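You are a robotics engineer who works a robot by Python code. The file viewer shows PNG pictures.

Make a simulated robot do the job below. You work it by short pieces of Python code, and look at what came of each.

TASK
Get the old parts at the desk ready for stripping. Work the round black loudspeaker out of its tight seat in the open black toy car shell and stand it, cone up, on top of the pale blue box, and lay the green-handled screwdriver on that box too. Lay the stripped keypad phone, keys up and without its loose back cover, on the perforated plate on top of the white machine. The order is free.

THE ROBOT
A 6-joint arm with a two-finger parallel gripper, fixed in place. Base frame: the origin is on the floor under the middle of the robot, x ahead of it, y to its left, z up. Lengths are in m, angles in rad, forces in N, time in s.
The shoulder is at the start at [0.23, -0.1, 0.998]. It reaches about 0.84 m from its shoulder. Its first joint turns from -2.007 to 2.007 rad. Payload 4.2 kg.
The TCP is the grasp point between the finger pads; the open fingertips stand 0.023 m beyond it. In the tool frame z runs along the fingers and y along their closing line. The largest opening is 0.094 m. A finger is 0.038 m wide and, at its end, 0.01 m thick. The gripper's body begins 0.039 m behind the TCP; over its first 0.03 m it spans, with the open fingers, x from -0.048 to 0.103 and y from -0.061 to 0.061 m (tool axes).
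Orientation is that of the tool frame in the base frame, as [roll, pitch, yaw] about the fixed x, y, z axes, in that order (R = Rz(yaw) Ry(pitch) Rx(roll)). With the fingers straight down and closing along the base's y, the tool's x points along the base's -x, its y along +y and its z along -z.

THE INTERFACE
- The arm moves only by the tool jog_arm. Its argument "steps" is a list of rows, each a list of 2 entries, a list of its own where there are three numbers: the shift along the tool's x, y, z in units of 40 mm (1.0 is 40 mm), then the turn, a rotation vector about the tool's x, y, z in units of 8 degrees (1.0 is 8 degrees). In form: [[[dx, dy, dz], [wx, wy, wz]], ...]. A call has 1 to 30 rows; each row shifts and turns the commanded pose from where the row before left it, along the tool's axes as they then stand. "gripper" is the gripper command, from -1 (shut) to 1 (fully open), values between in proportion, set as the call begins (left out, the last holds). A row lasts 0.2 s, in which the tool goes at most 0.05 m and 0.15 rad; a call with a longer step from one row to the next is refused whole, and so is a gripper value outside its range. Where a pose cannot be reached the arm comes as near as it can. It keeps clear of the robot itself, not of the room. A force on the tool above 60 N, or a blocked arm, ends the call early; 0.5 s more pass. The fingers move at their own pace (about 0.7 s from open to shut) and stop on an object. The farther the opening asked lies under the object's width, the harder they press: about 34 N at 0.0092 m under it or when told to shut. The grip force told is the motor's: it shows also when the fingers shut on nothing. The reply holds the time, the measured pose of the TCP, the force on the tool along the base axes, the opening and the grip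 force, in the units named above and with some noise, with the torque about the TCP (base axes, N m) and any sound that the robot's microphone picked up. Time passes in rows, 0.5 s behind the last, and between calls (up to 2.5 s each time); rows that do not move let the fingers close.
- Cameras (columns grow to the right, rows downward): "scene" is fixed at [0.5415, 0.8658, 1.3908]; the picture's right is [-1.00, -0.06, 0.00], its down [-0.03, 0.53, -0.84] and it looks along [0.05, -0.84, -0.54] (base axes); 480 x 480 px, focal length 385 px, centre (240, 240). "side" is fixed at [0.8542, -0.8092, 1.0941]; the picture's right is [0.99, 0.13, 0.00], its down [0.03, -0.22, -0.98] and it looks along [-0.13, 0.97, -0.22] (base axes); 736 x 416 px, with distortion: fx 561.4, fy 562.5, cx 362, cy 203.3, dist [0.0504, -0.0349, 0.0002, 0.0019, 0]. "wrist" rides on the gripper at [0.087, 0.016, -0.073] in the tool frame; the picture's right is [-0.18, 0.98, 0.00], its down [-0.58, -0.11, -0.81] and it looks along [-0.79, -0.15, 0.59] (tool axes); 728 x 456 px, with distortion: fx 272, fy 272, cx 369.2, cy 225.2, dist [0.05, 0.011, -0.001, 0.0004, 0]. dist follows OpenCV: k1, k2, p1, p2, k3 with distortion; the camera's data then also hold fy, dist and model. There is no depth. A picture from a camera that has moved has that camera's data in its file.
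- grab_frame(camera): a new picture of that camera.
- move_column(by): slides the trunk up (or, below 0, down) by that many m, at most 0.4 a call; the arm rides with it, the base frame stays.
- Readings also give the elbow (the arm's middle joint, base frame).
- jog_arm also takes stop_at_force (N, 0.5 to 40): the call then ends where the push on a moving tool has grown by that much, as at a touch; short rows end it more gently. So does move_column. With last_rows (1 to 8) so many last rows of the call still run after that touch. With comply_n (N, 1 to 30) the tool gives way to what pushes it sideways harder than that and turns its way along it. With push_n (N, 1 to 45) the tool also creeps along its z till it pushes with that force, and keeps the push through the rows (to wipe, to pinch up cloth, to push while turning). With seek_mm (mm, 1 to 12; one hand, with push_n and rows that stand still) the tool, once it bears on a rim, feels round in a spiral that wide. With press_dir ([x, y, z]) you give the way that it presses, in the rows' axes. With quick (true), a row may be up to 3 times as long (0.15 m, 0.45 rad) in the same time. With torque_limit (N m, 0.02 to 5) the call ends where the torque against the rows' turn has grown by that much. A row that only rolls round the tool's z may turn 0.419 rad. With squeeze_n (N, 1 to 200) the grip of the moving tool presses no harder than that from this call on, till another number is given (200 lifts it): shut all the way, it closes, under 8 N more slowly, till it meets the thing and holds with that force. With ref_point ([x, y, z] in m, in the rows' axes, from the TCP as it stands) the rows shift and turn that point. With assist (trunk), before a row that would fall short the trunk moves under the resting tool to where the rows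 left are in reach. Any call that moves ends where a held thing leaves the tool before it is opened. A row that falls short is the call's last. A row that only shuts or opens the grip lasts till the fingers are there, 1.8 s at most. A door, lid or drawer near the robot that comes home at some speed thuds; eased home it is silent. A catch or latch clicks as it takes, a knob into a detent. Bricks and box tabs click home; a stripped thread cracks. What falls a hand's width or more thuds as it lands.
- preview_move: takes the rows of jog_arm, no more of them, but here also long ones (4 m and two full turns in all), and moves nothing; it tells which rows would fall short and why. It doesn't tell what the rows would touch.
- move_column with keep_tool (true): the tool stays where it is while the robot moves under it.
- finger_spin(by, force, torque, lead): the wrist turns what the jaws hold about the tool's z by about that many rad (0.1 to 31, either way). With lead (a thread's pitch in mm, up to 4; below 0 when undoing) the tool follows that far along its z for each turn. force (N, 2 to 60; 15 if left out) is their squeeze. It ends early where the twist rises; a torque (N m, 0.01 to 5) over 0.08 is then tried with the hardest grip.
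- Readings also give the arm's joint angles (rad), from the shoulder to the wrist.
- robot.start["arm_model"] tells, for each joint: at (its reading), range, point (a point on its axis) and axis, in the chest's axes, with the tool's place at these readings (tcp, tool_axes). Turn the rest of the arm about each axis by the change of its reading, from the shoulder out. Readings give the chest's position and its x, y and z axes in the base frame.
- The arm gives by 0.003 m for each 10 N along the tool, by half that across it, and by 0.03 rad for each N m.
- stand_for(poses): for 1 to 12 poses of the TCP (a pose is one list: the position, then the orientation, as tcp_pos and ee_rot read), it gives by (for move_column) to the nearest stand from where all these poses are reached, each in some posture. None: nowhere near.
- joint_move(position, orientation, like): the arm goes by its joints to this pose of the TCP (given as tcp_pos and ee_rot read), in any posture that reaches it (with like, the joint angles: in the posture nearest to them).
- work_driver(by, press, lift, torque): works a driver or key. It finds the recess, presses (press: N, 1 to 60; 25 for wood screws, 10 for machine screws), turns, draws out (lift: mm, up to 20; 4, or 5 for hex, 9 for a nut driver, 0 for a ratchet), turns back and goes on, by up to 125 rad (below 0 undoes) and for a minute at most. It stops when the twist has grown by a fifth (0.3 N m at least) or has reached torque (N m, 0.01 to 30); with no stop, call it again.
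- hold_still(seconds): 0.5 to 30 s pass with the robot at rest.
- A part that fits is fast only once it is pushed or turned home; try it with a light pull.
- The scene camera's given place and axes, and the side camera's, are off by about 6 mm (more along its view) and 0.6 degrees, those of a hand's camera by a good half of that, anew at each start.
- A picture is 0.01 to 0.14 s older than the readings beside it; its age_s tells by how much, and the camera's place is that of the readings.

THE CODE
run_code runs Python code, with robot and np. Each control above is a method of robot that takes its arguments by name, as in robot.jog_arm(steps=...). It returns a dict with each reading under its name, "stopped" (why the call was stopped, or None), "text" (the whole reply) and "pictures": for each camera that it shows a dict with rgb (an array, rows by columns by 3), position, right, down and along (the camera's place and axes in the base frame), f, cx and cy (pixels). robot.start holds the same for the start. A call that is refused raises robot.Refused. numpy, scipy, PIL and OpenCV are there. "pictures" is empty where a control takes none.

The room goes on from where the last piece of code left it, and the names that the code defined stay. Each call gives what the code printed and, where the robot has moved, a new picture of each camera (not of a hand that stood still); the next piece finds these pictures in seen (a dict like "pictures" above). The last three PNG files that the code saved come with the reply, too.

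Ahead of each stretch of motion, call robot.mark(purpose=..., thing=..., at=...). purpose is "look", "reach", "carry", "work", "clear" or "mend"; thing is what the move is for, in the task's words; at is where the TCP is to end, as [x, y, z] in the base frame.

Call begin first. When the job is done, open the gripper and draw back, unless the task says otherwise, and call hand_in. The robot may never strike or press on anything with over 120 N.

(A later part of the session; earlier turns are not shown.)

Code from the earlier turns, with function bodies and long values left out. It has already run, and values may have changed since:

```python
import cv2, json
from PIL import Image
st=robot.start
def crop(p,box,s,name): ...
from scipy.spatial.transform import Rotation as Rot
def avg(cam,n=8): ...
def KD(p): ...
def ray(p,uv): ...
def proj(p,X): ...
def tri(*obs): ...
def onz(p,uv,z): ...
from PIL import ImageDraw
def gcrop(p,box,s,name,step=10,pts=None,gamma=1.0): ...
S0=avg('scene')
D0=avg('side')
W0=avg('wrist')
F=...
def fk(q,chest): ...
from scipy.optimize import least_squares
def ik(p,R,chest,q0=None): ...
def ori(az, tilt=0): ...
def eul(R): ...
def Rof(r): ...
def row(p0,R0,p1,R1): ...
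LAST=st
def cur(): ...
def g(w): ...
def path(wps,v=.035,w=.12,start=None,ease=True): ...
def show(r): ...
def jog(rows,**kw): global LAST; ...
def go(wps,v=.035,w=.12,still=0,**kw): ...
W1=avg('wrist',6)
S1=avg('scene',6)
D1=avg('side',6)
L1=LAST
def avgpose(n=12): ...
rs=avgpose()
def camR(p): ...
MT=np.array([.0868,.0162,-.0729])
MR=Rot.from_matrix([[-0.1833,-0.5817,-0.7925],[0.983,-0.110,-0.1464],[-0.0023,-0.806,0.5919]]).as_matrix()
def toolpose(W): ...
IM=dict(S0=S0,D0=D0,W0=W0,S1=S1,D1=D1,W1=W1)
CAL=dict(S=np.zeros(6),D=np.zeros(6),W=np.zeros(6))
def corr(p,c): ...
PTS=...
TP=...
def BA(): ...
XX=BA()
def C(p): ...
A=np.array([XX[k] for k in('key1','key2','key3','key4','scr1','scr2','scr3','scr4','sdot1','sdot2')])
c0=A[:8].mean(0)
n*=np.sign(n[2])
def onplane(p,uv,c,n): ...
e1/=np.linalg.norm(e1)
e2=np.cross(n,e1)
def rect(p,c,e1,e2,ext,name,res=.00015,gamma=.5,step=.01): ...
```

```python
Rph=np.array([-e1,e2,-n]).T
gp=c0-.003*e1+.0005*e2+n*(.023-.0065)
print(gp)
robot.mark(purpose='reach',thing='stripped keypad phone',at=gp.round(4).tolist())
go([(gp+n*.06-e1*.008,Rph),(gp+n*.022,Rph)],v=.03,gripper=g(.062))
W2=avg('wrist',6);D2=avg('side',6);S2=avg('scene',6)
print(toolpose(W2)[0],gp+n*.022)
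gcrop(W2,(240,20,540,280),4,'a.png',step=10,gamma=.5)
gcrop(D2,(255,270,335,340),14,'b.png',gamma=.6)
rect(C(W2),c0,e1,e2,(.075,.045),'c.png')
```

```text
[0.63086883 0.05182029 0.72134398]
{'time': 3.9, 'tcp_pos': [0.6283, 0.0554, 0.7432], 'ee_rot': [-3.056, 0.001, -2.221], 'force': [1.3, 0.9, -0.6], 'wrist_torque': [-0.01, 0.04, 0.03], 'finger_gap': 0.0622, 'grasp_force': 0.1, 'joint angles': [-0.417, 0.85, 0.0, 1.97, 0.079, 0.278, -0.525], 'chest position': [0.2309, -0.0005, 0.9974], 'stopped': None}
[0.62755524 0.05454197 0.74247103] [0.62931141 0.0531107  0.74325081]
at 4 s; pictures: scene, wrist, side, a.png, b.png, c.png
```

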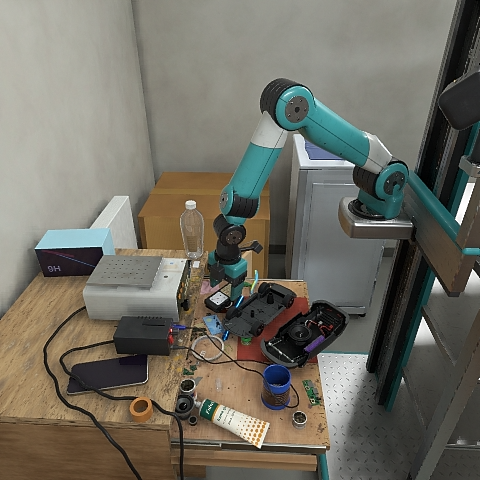

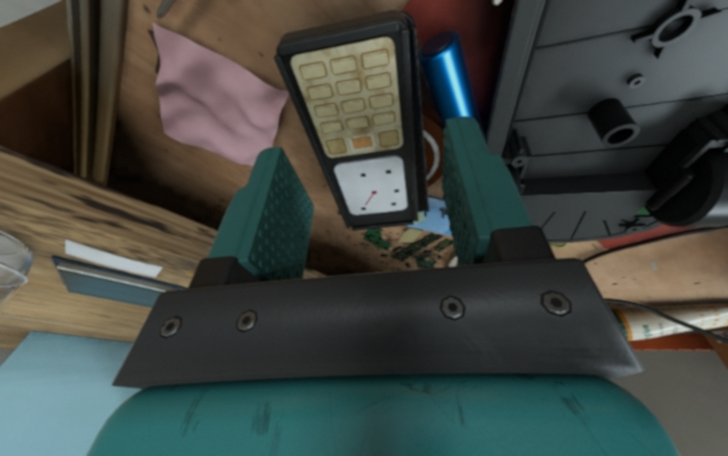

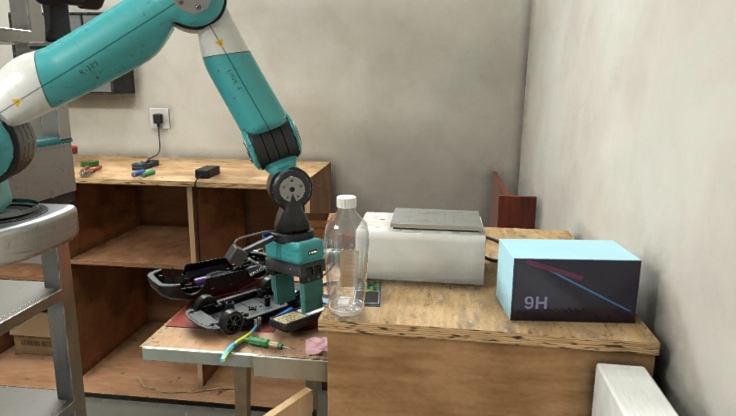

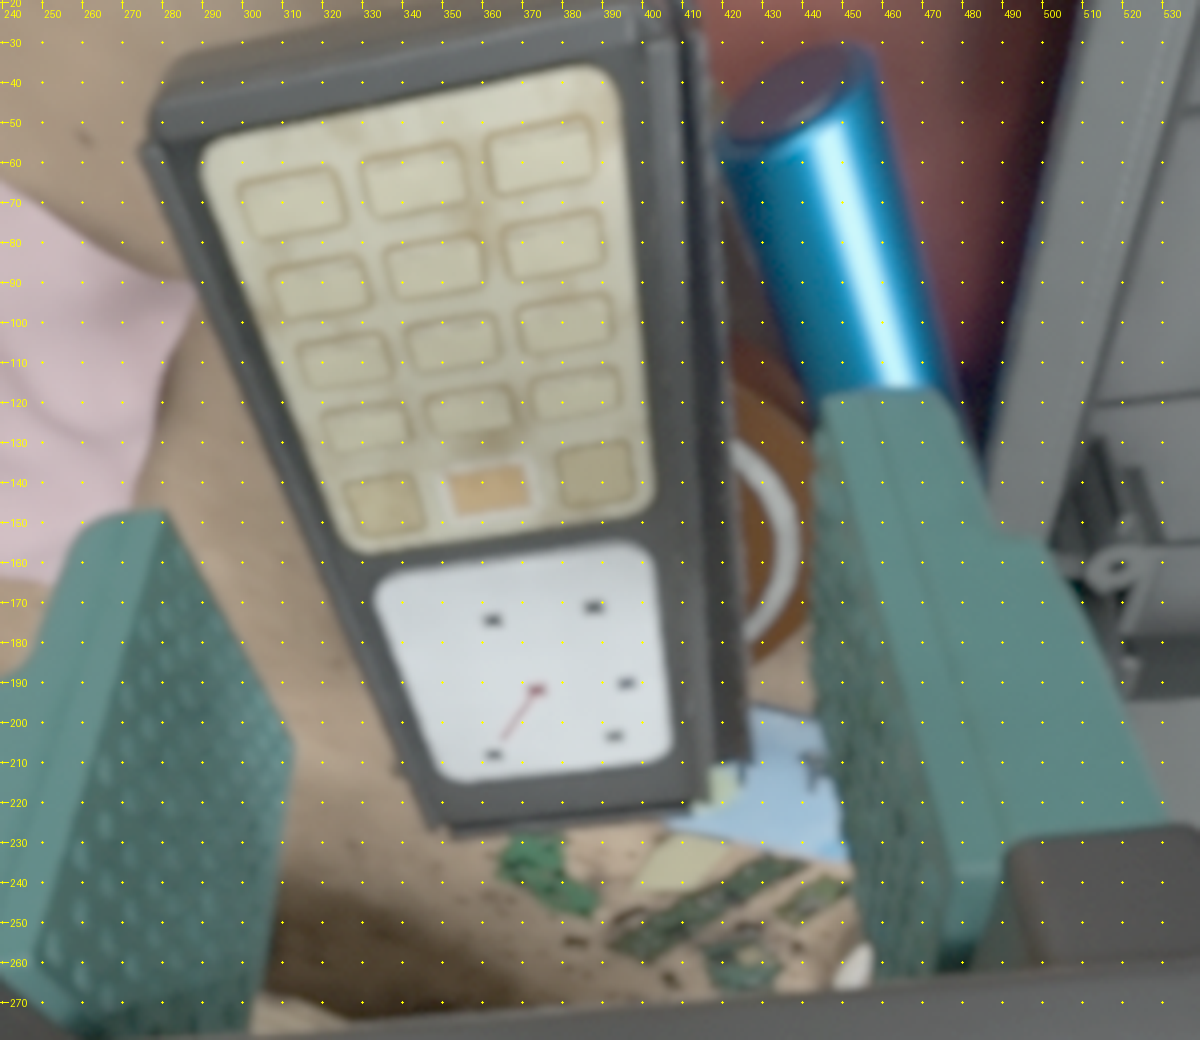

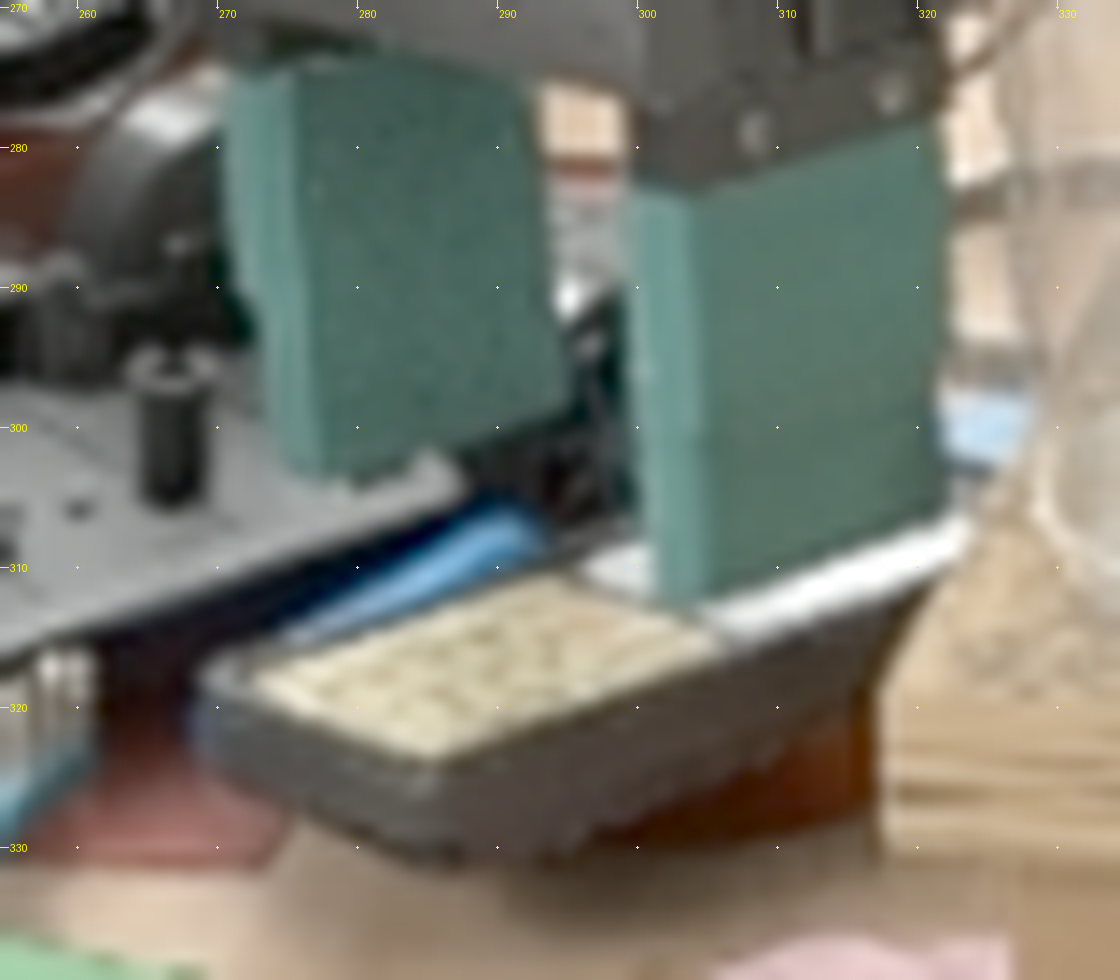

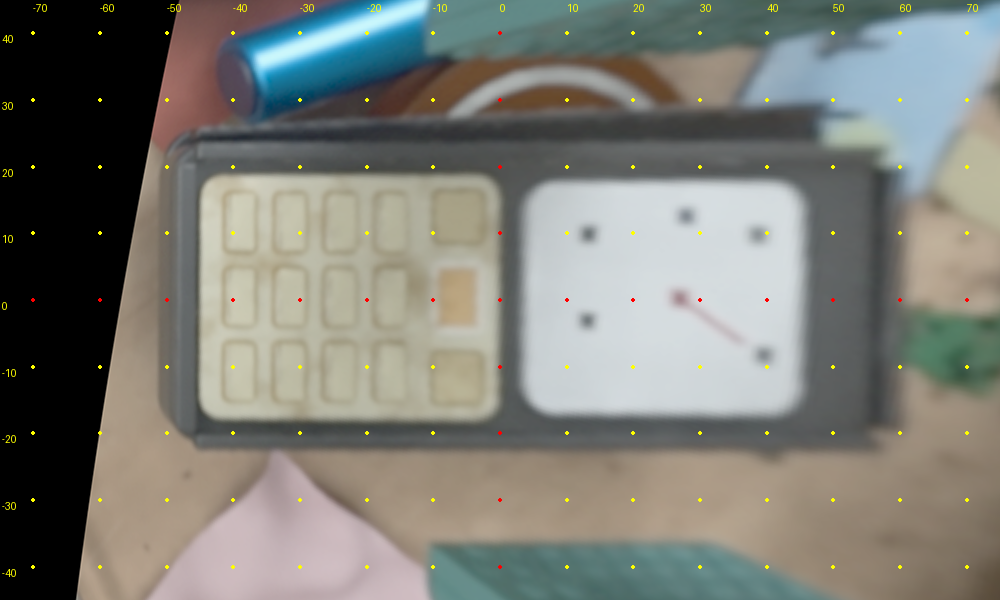

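```python
def rp(p,a,b): return proj(p,c0+a*e1/1000+b*e2/1000)[0]
print('tape ring',tri((C(W2),rp(C(W2),8.5,33.5)),(C(S0),rp(C(S0),23,42)),(C(W1),rp(C(W1),8.5,35))))
print('dots',[((tri((C(W2),a),(C(W1),b))[0]-c0)@n).round(4) for a,b in [((362.5,174.5),(403.2,161.3)),((393,203.3),(426,173.8)),((361.5,141.7),(398.3,143.3))]])
gp=c0-.002*e1+.0008*e2+n*(.023-.0058)
go([(gp,Rph)],v=.004,gripper=g(.053),stop_at_force=2.5)
W3=avg('wrist',4);D3=avg('side',4)
print(toolpose(W3)[0],gp)
gcrop(W3,(240,20,540,280),4,'a.png',step=10,gamma=.5)
gcrop(D3,(255,270,335,340),14,'b.png',gamma=.6)
```

```text
tape ring (array([0.6168, 0.0867, 0.6924]), [0.0007, 0.0007, 0.0002])
dots [np.float64(0.0077), np.float64(0.0056), np.float64(0.024)]
{'time': 5.9, 'tcp_pos': [0.631, 0.0521, 0.7254], 'ee_rot': [-3.049, -0.004, -2.22], 'force': [0.4, -1.3, 0.8], 'wrist_torque': [0.01, -0.01, 0.0], 'finger_gap': 0.053, 'grasp_force': 0.0, 'joint angles': [-0.414, 0.901, 0.0, 1.946, 0.086, 0.253, -0.529], 'chest position': [0.2309, -0.0005, 0.9974], 'stopped': "stopped in row 7: the force on the tool changed by as much as was asked; the commanded pose now lies on the row's line, as far along as the tool got"}
  > stopped in row 7: the force on the tool changed by as much as was asked; the commanded pose now lies on the row's line, as far along as the tool got
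[0.63027363 0.0523969  0.72443893] [0.63119297 0.05283572 0.72201019]
at 7 s; pictures: scene, wrist, side, a.png, b.png
```

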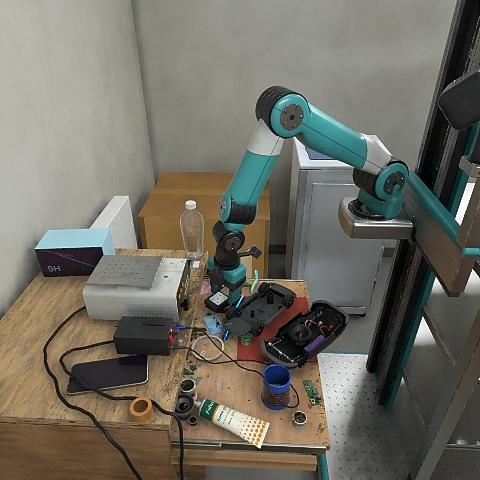

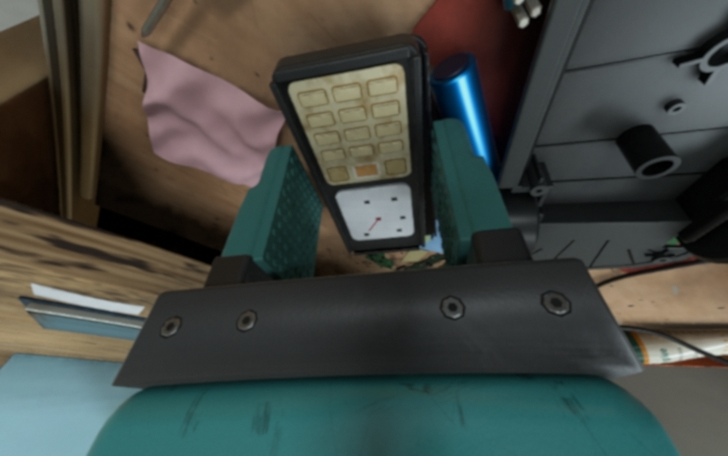

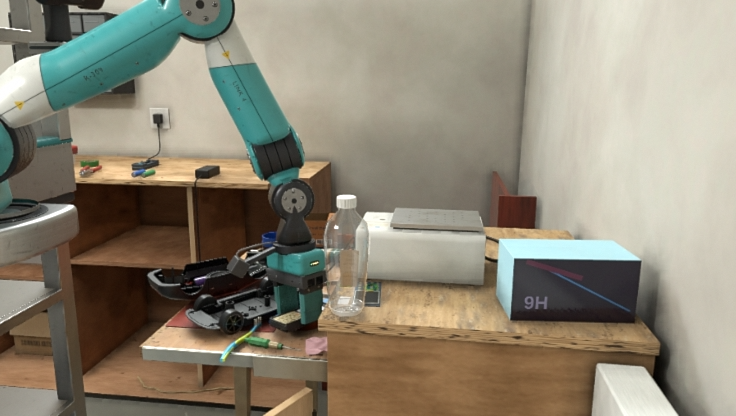

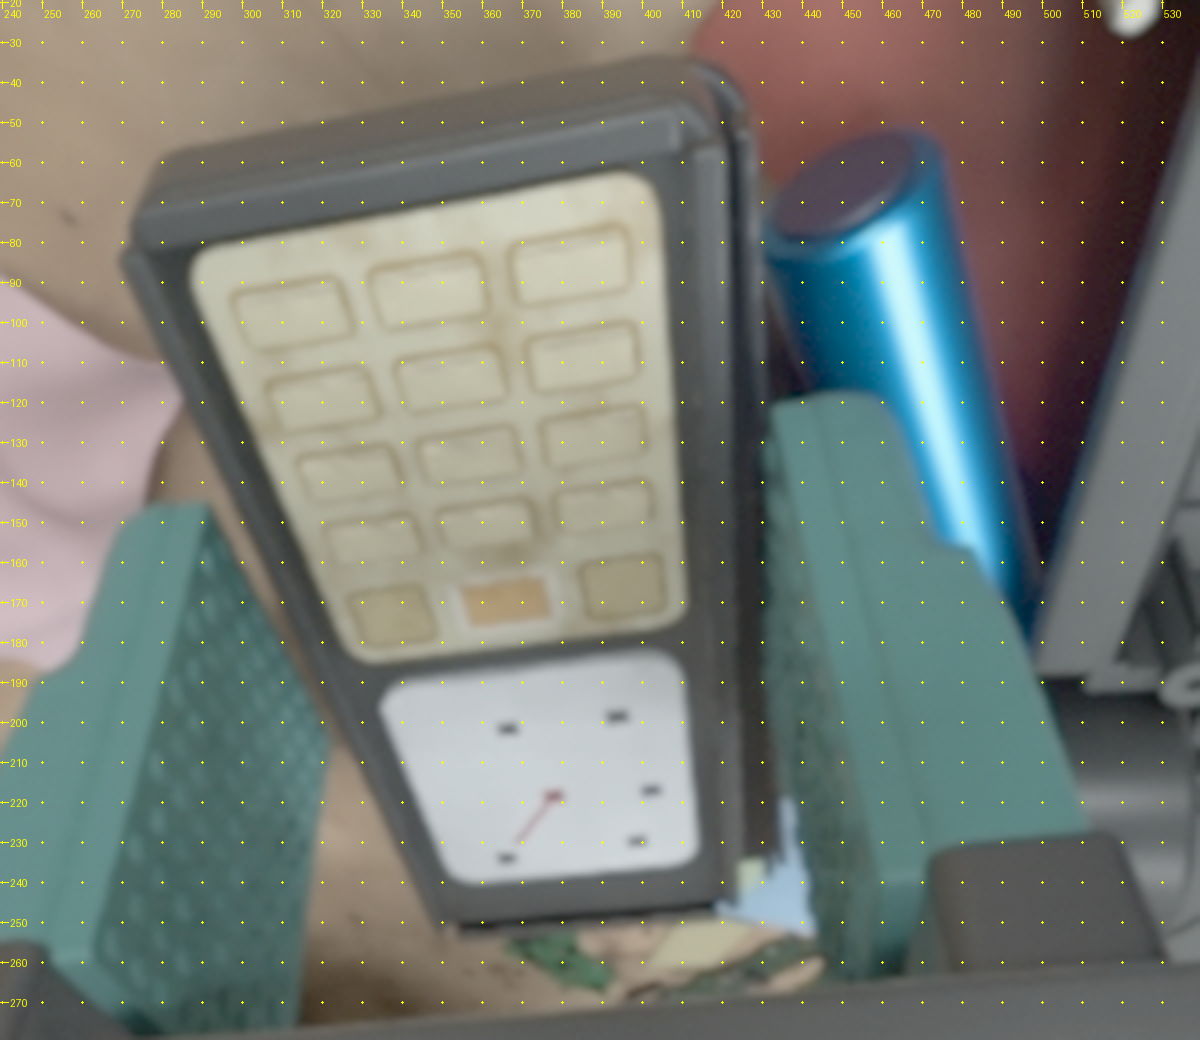

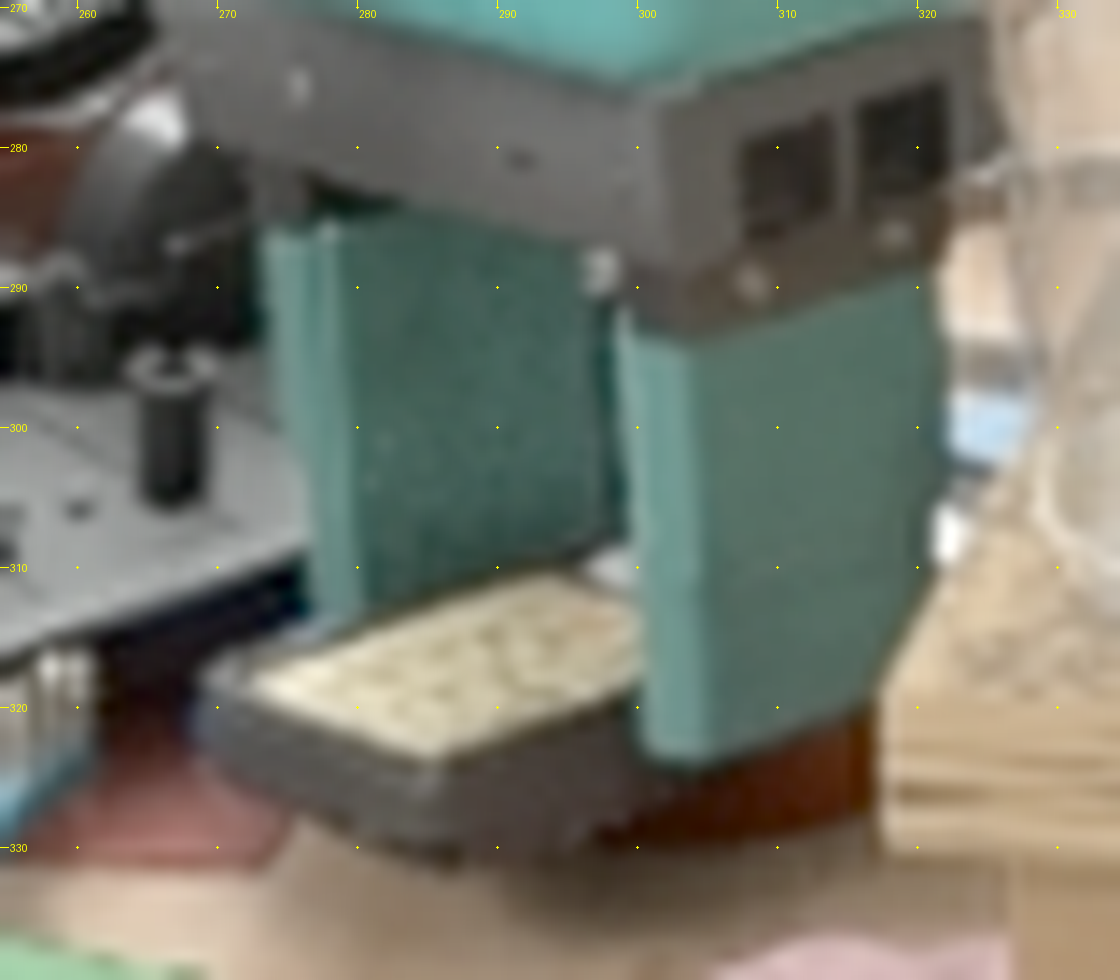

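```python
rect(C(W3),c0,e1,e2,(.075,.045),'a.png',gamma=.4)
rect(C(W2),c0,e1,e2,(.075,.045),'b.png',gamma=.4)
# phone pose in the tool frame by PnP on the dots and keys
mod=[];uv3=[]
for a,b in [((362.5,174.5),(366.5,201.5)),((388,171.3),(393.8,198.5)),((396,190.3),(402.3,217)),((393,203.3),(398.8,229.8)),((363,208),(366,234)),((373.7,192),(377.8,218.3)),((361.5,141.7),(366,169.5)),((312.5,70),(312,98.5)),((374.5,58),(382,85.7)),((343,64.7),(346,92.3))]:
    mod.append(onplane(C(W2),a,c0,n));uv3.append(b)
    print(((tri((C(W2),a),(C(W3),b))[0]-c0)@n).round(4),(onplane(C(W3),b,c0,n)-mod[-1]).round(4))
p,R=toolpose(W3)
fc=[p+R@np.array([x,y,.023]) for x in(.019,-.019) for y in(-.0365,-.0265,.0265,.0365)]
print([((f-c0)@np.array([e1,e2,n]).T*1000).round(1).tolist() for f in fc])
print(fk(LAST['joint angles'],np.array(LAST['chest position']))[0])
gcrop(D3,(255,270,335,340),14,'c.png',gamma=.6,pts=proj(C(D3),fc))
```

```text
0.0006 [-0.      0.0002 -0.    ]
0.0004 [0.0001 0.     0.    ]
0.001 [ 0.0001  0.0002 -0.    ]
0.0025 [ 0.0003  0.0005 -0.    ]
0.002 [0.0004 0.0003 0.    ]
0.0001 [ 0.0001 -0.      0.    ]
0.0008 [-0.      0.0002 -0.    ]
0.0045 [0.0004 0.0002 0.    ]
0.0028 [ 0.0001  0.0003 -0.    ]
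0.0017 [0.0002 0.     0.    ]
[[-21.8, -35.6, -3.2], [-21.8, -25.6, -3.3], [-22.0, 27.4, -3.4], [-22.1, 37.4, -3.4], [16.2, -35.4, -3.2], [16.2, -25.4, -3.3], [16.0, 27.6, -3.4], [15.9, 37.6, -3.5]]
[0.63212662 0.05268949 0.72388216]
at 7 s; pictures: a.png, b.png, c.png
```

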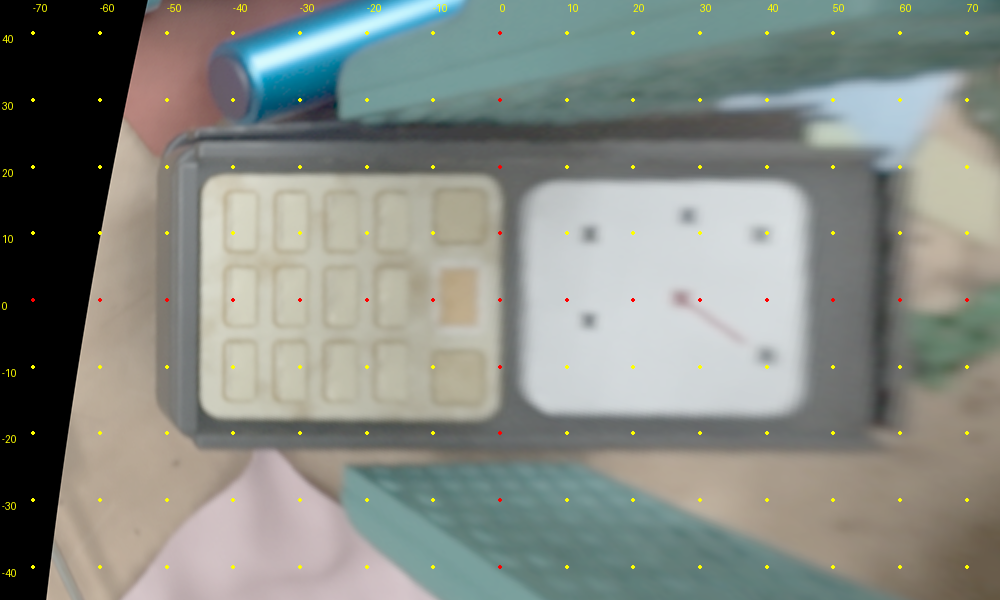

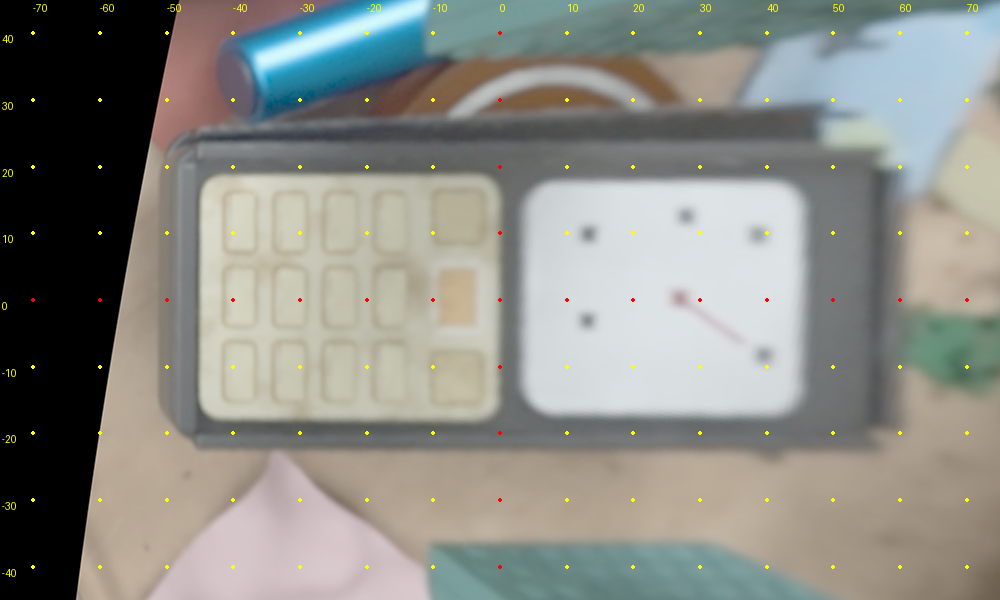

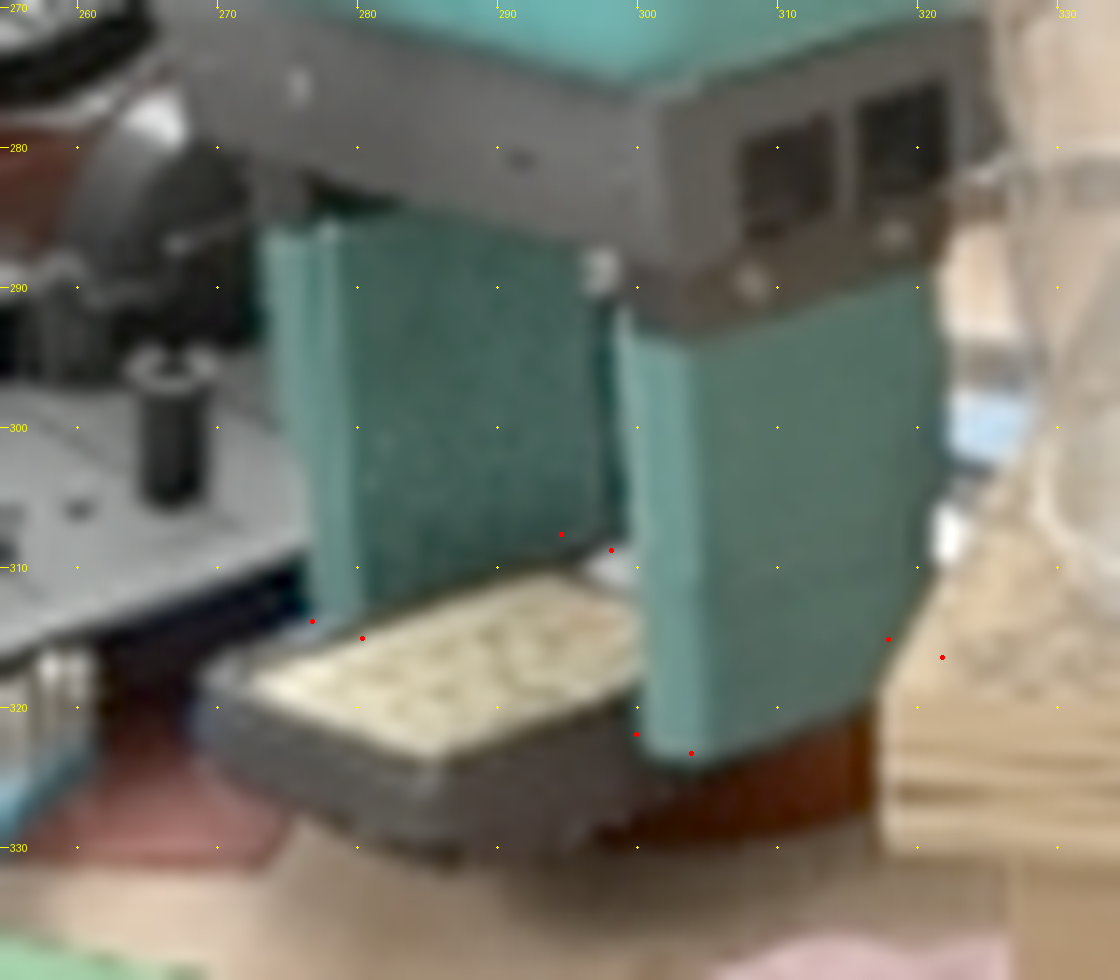

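```python
Z=[[0,0,0],[0,0,0]]
jog([Z]*3,gripper=-1,squeeze_n=12)
W4=avg('wrist',4)
gcrop(W4,(240,20,540,280),4,'a.png',step=10,gamma=.5)
```

```text
{'time': 8.8, 'tcp_pos': [0.6309, 0.0522, 0.7253], 'ee_rot': [-3.051, -0.006, -2.23], 'force': [0.4, 0.0, 0.9], 'wrist_torque': [-0.03, 0.03, -0.02], 'finger_gap': 0.0454, 'grasp_force': 9.6, 'joint angles': [-0.414, 0.901, 0.0, 1.946, 0.086, 0.257, -0.524], 'chest position': [0.231, -0.0005, 0.9974], 'stopped': None}
  > mean force: [-0.39, 0.04, 0.55]
at 9 s; pictures: scene, wrist, side, a.png
```

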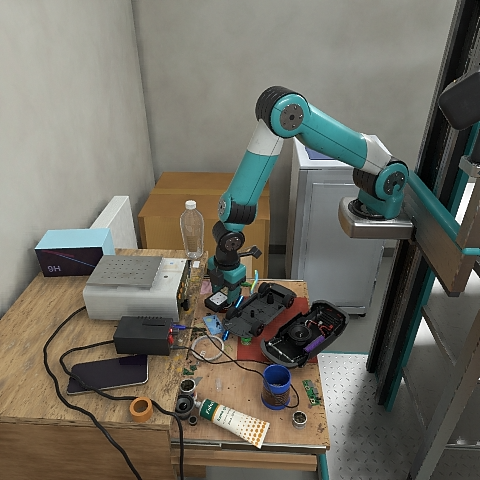

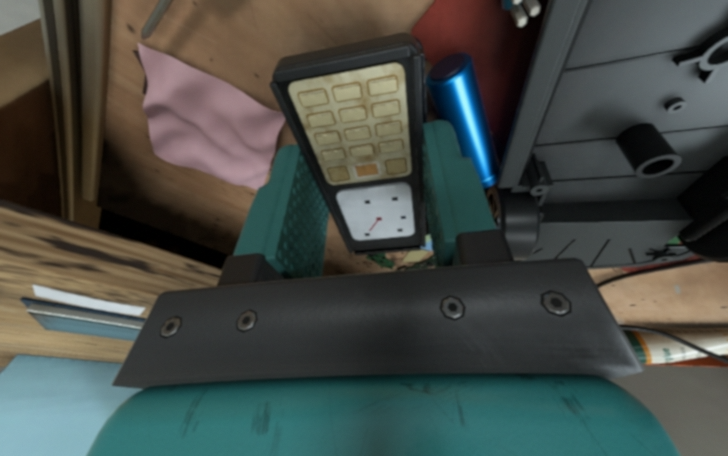

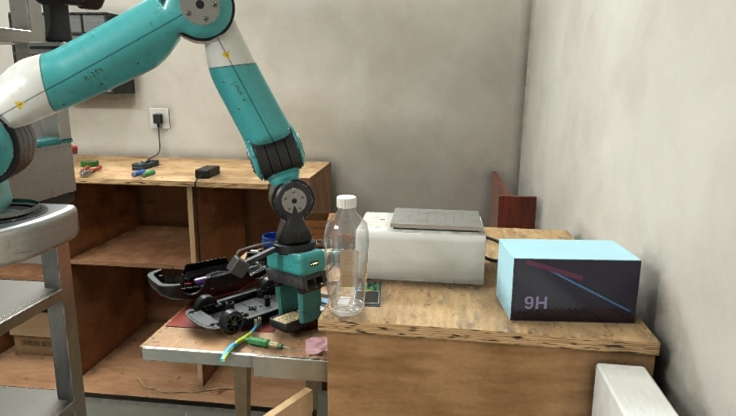

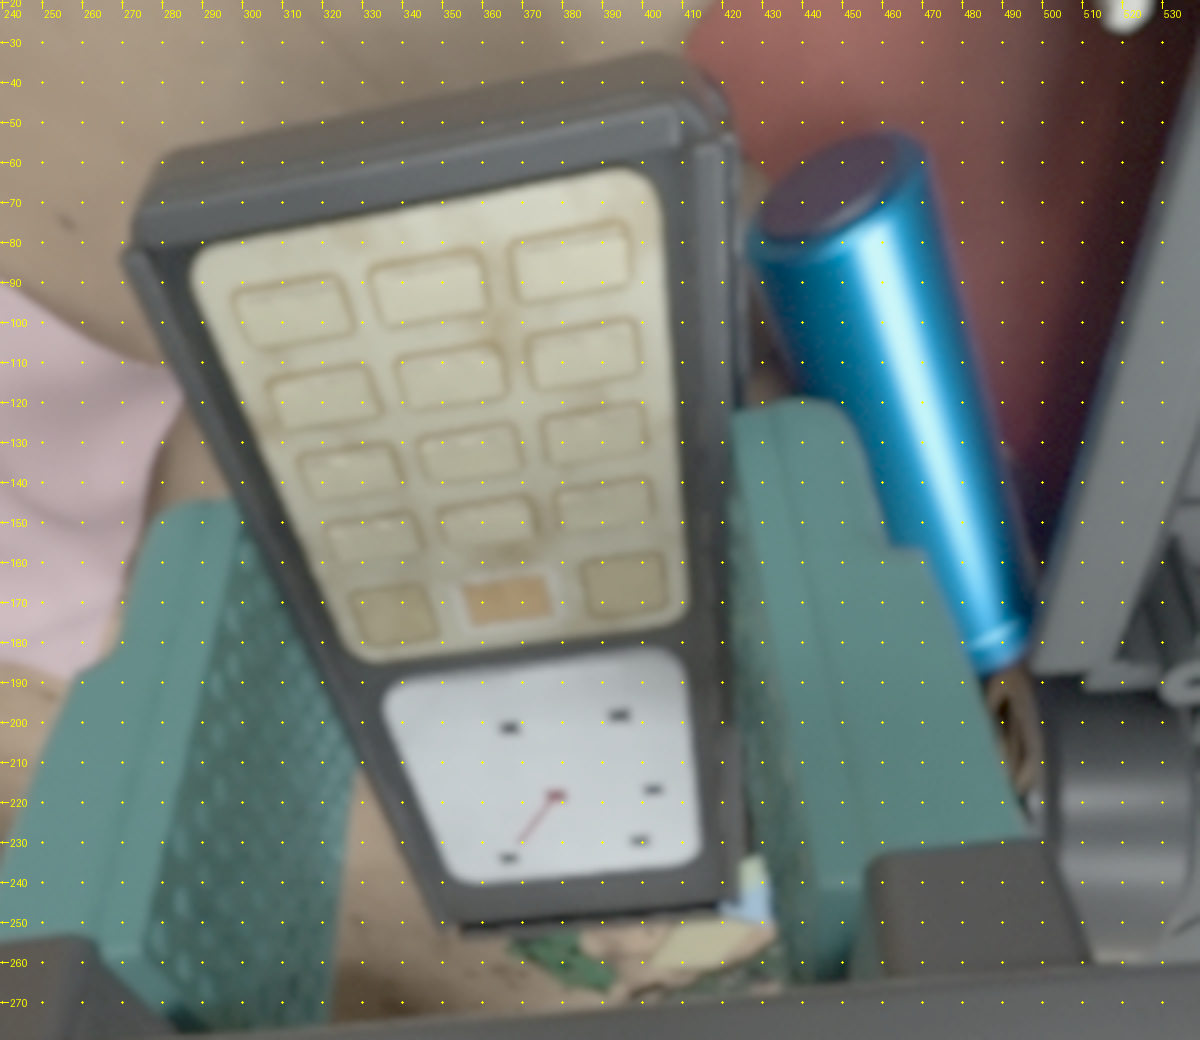

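```python
robot.mark(purpose='carry',thing='stripped keypad phone',at=[.83,.15,.886])
p,R=cur()
go([(p+n*.014,R)],v=.006)
W5=avg('wrist',4);D5=avg('side',4);S5=avg('scene',4)
gcrop(W5,(240,0,540,280),4,'a.png',step=10,gamma=.5)
gcrop(D5,(255,270,335,340),14,'b.png',gamma=.6)
gcrop(S5,(195,262,285,332),12,'c.png',gamma=.6)
```

```text
{'time': 9.9, 'tcp_pos': [0.6284, 0.0544, 0.7385], 'ee_rot': [-3.051, -0.005, -2.227], 'force': [-0.2, -0.5, -0.2], 'wrist_torque': [0.0, 0.01, 0.0], 'finger_gap': 0.0454, 'grasp_force': 9.6, 'joint angles': [-0.419, 0.862, 0.0, 1.963, 0.086, 0.276, -0.52], 'chest position': [0.2309, -0.0006, 0.9974], 'stopped': None}
at 10 s; pictures: scene, wrist, side, a.png, b.png, c.png
```

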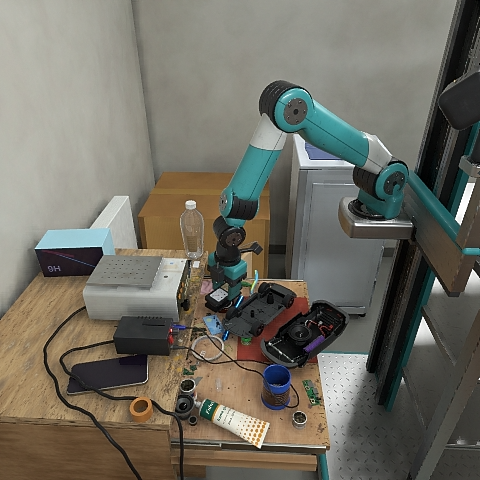

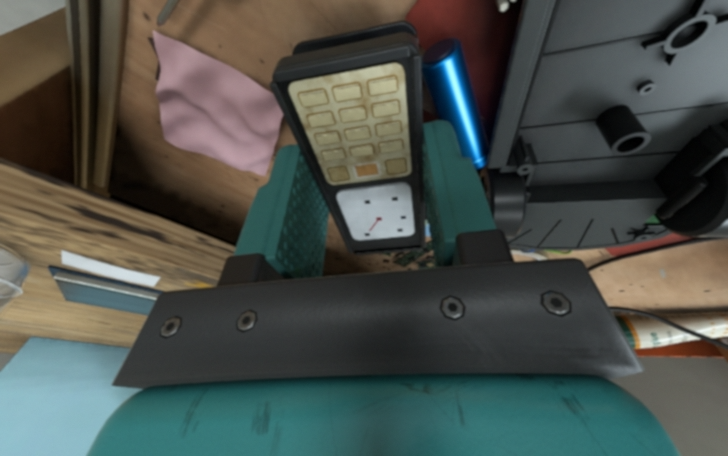

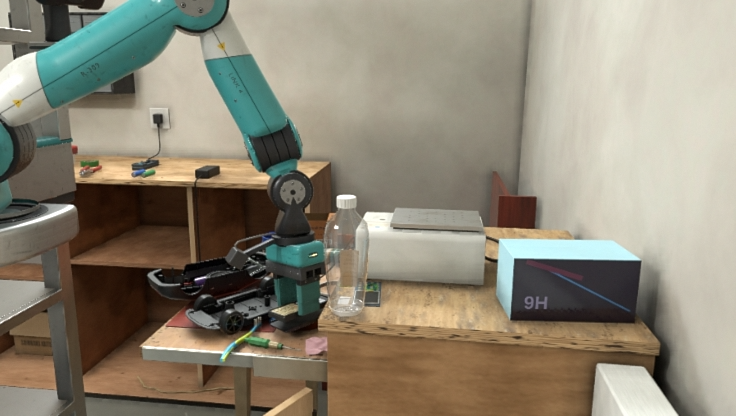

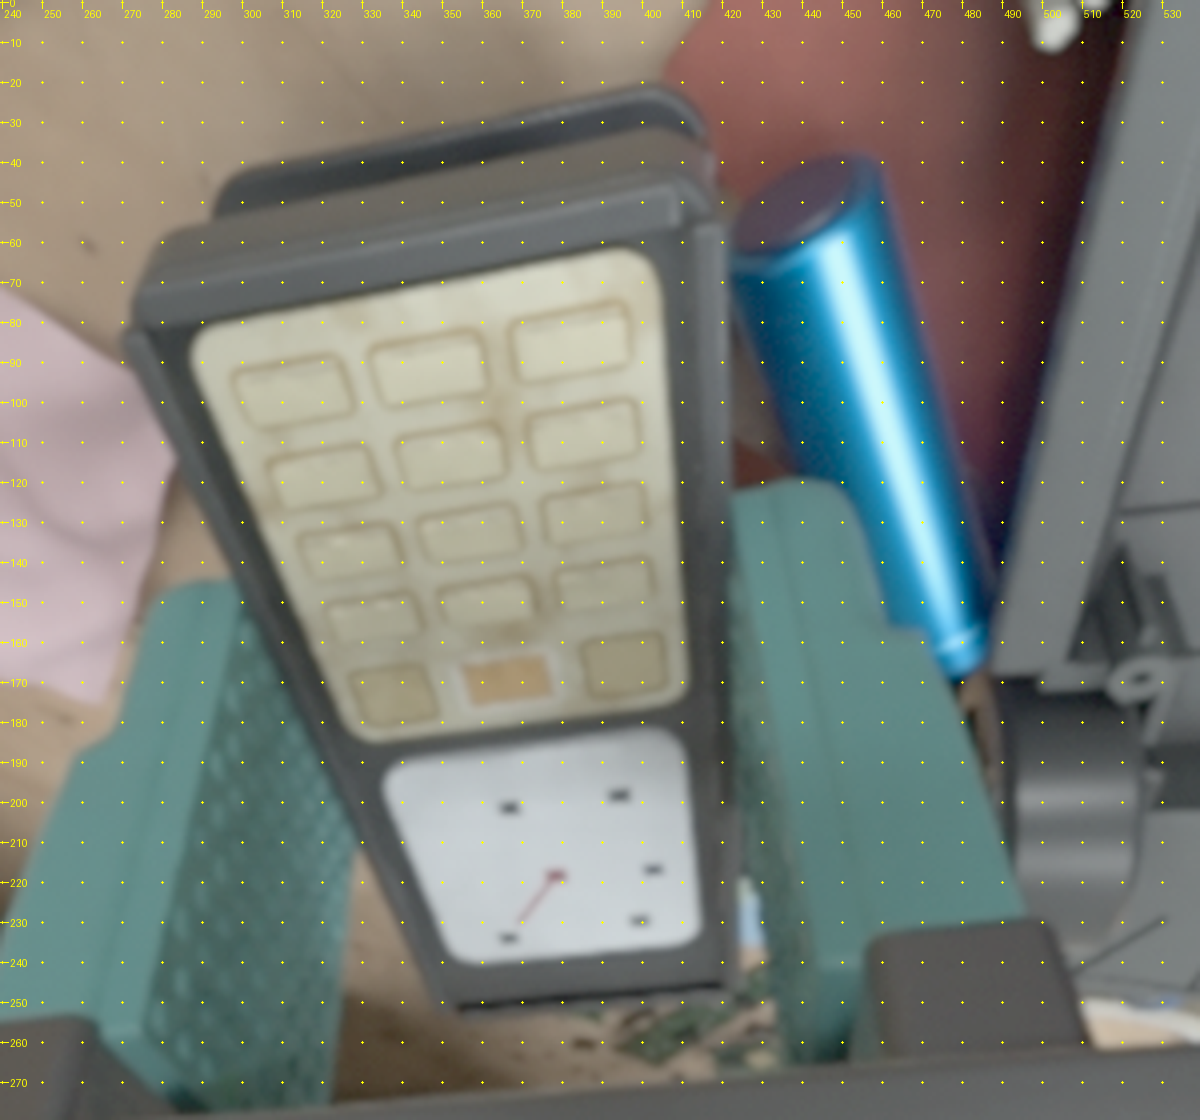

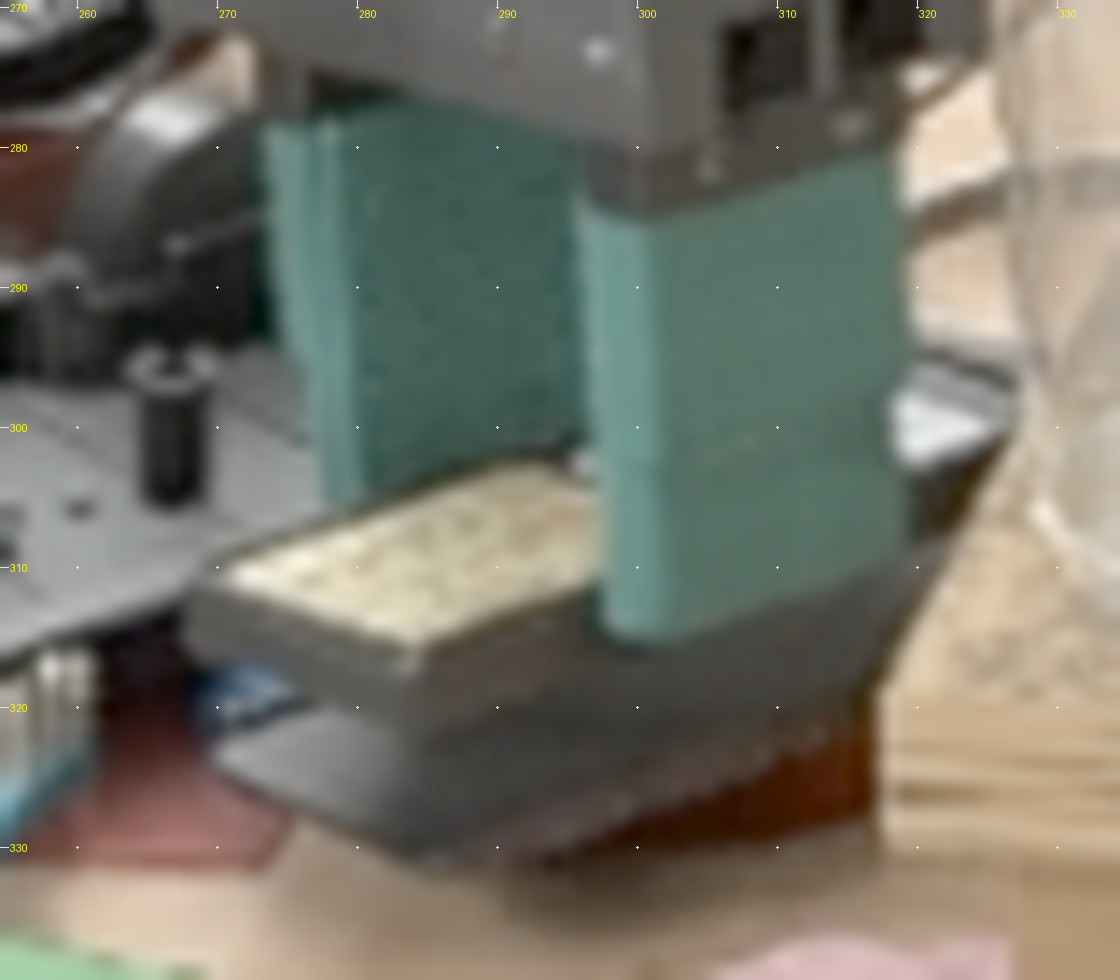

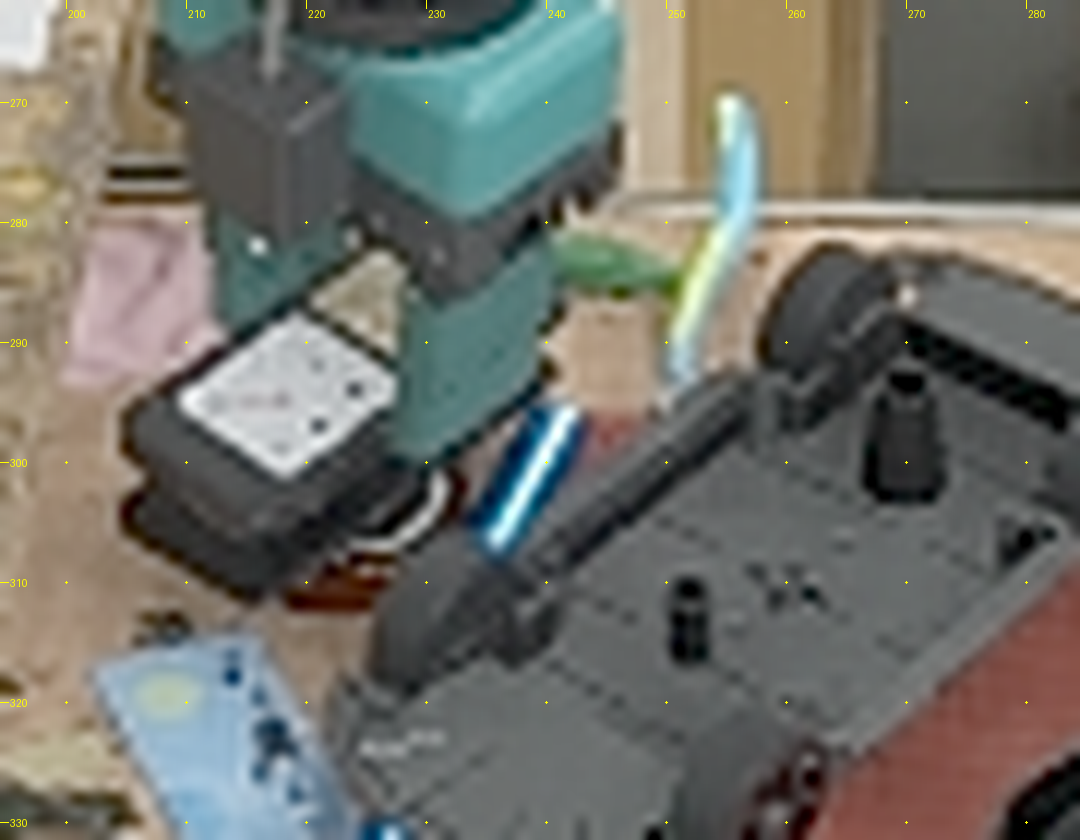

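```python
p,R=cur()
wps=[([.612,.056,.757],R),([.61,.072,.86],ori(45)),([.665,.11,.925],ori(32)),([.78,.146,.925],ori(14)),([.832,.152,.896],ori(10))]
rows,poses=path(wps,v=.028)
print(len(rows),robot.preview_move(steps=rows)['text'])
jog(rows)
W6=avg('wrist',4);D6=avg('side',4);S6=avg('scene',4)
gcrop(D6,(370,160,500,240),9,'b.png',gamma=.8)
gcrop(S6,(80,225,180,305),11,'c.png',gamma=.8)
```

```text
16 every row is in reach
{'time': 13.5, 'tcp_pos': [0.8321, 0.1515, 0.8957], 'ee_rot': [-3.137, -0.001, -2.968], 'force': [-0.3, -0.1, -1.5], 'wrist_torque': [-0.02, 0.02, -0.03], 'finger_gap': 0.0454, 'grasp_force': 9.8, 'joint angles': [-0.401, 1.22, 0.0, 0.503, 0.033, 1.421, 0.195], 'chest position': [0.231, -0.0005, 0.9974], 'stopped': None}
at 14 s; pictures: scene, wrist, side, b.png, c.png
```

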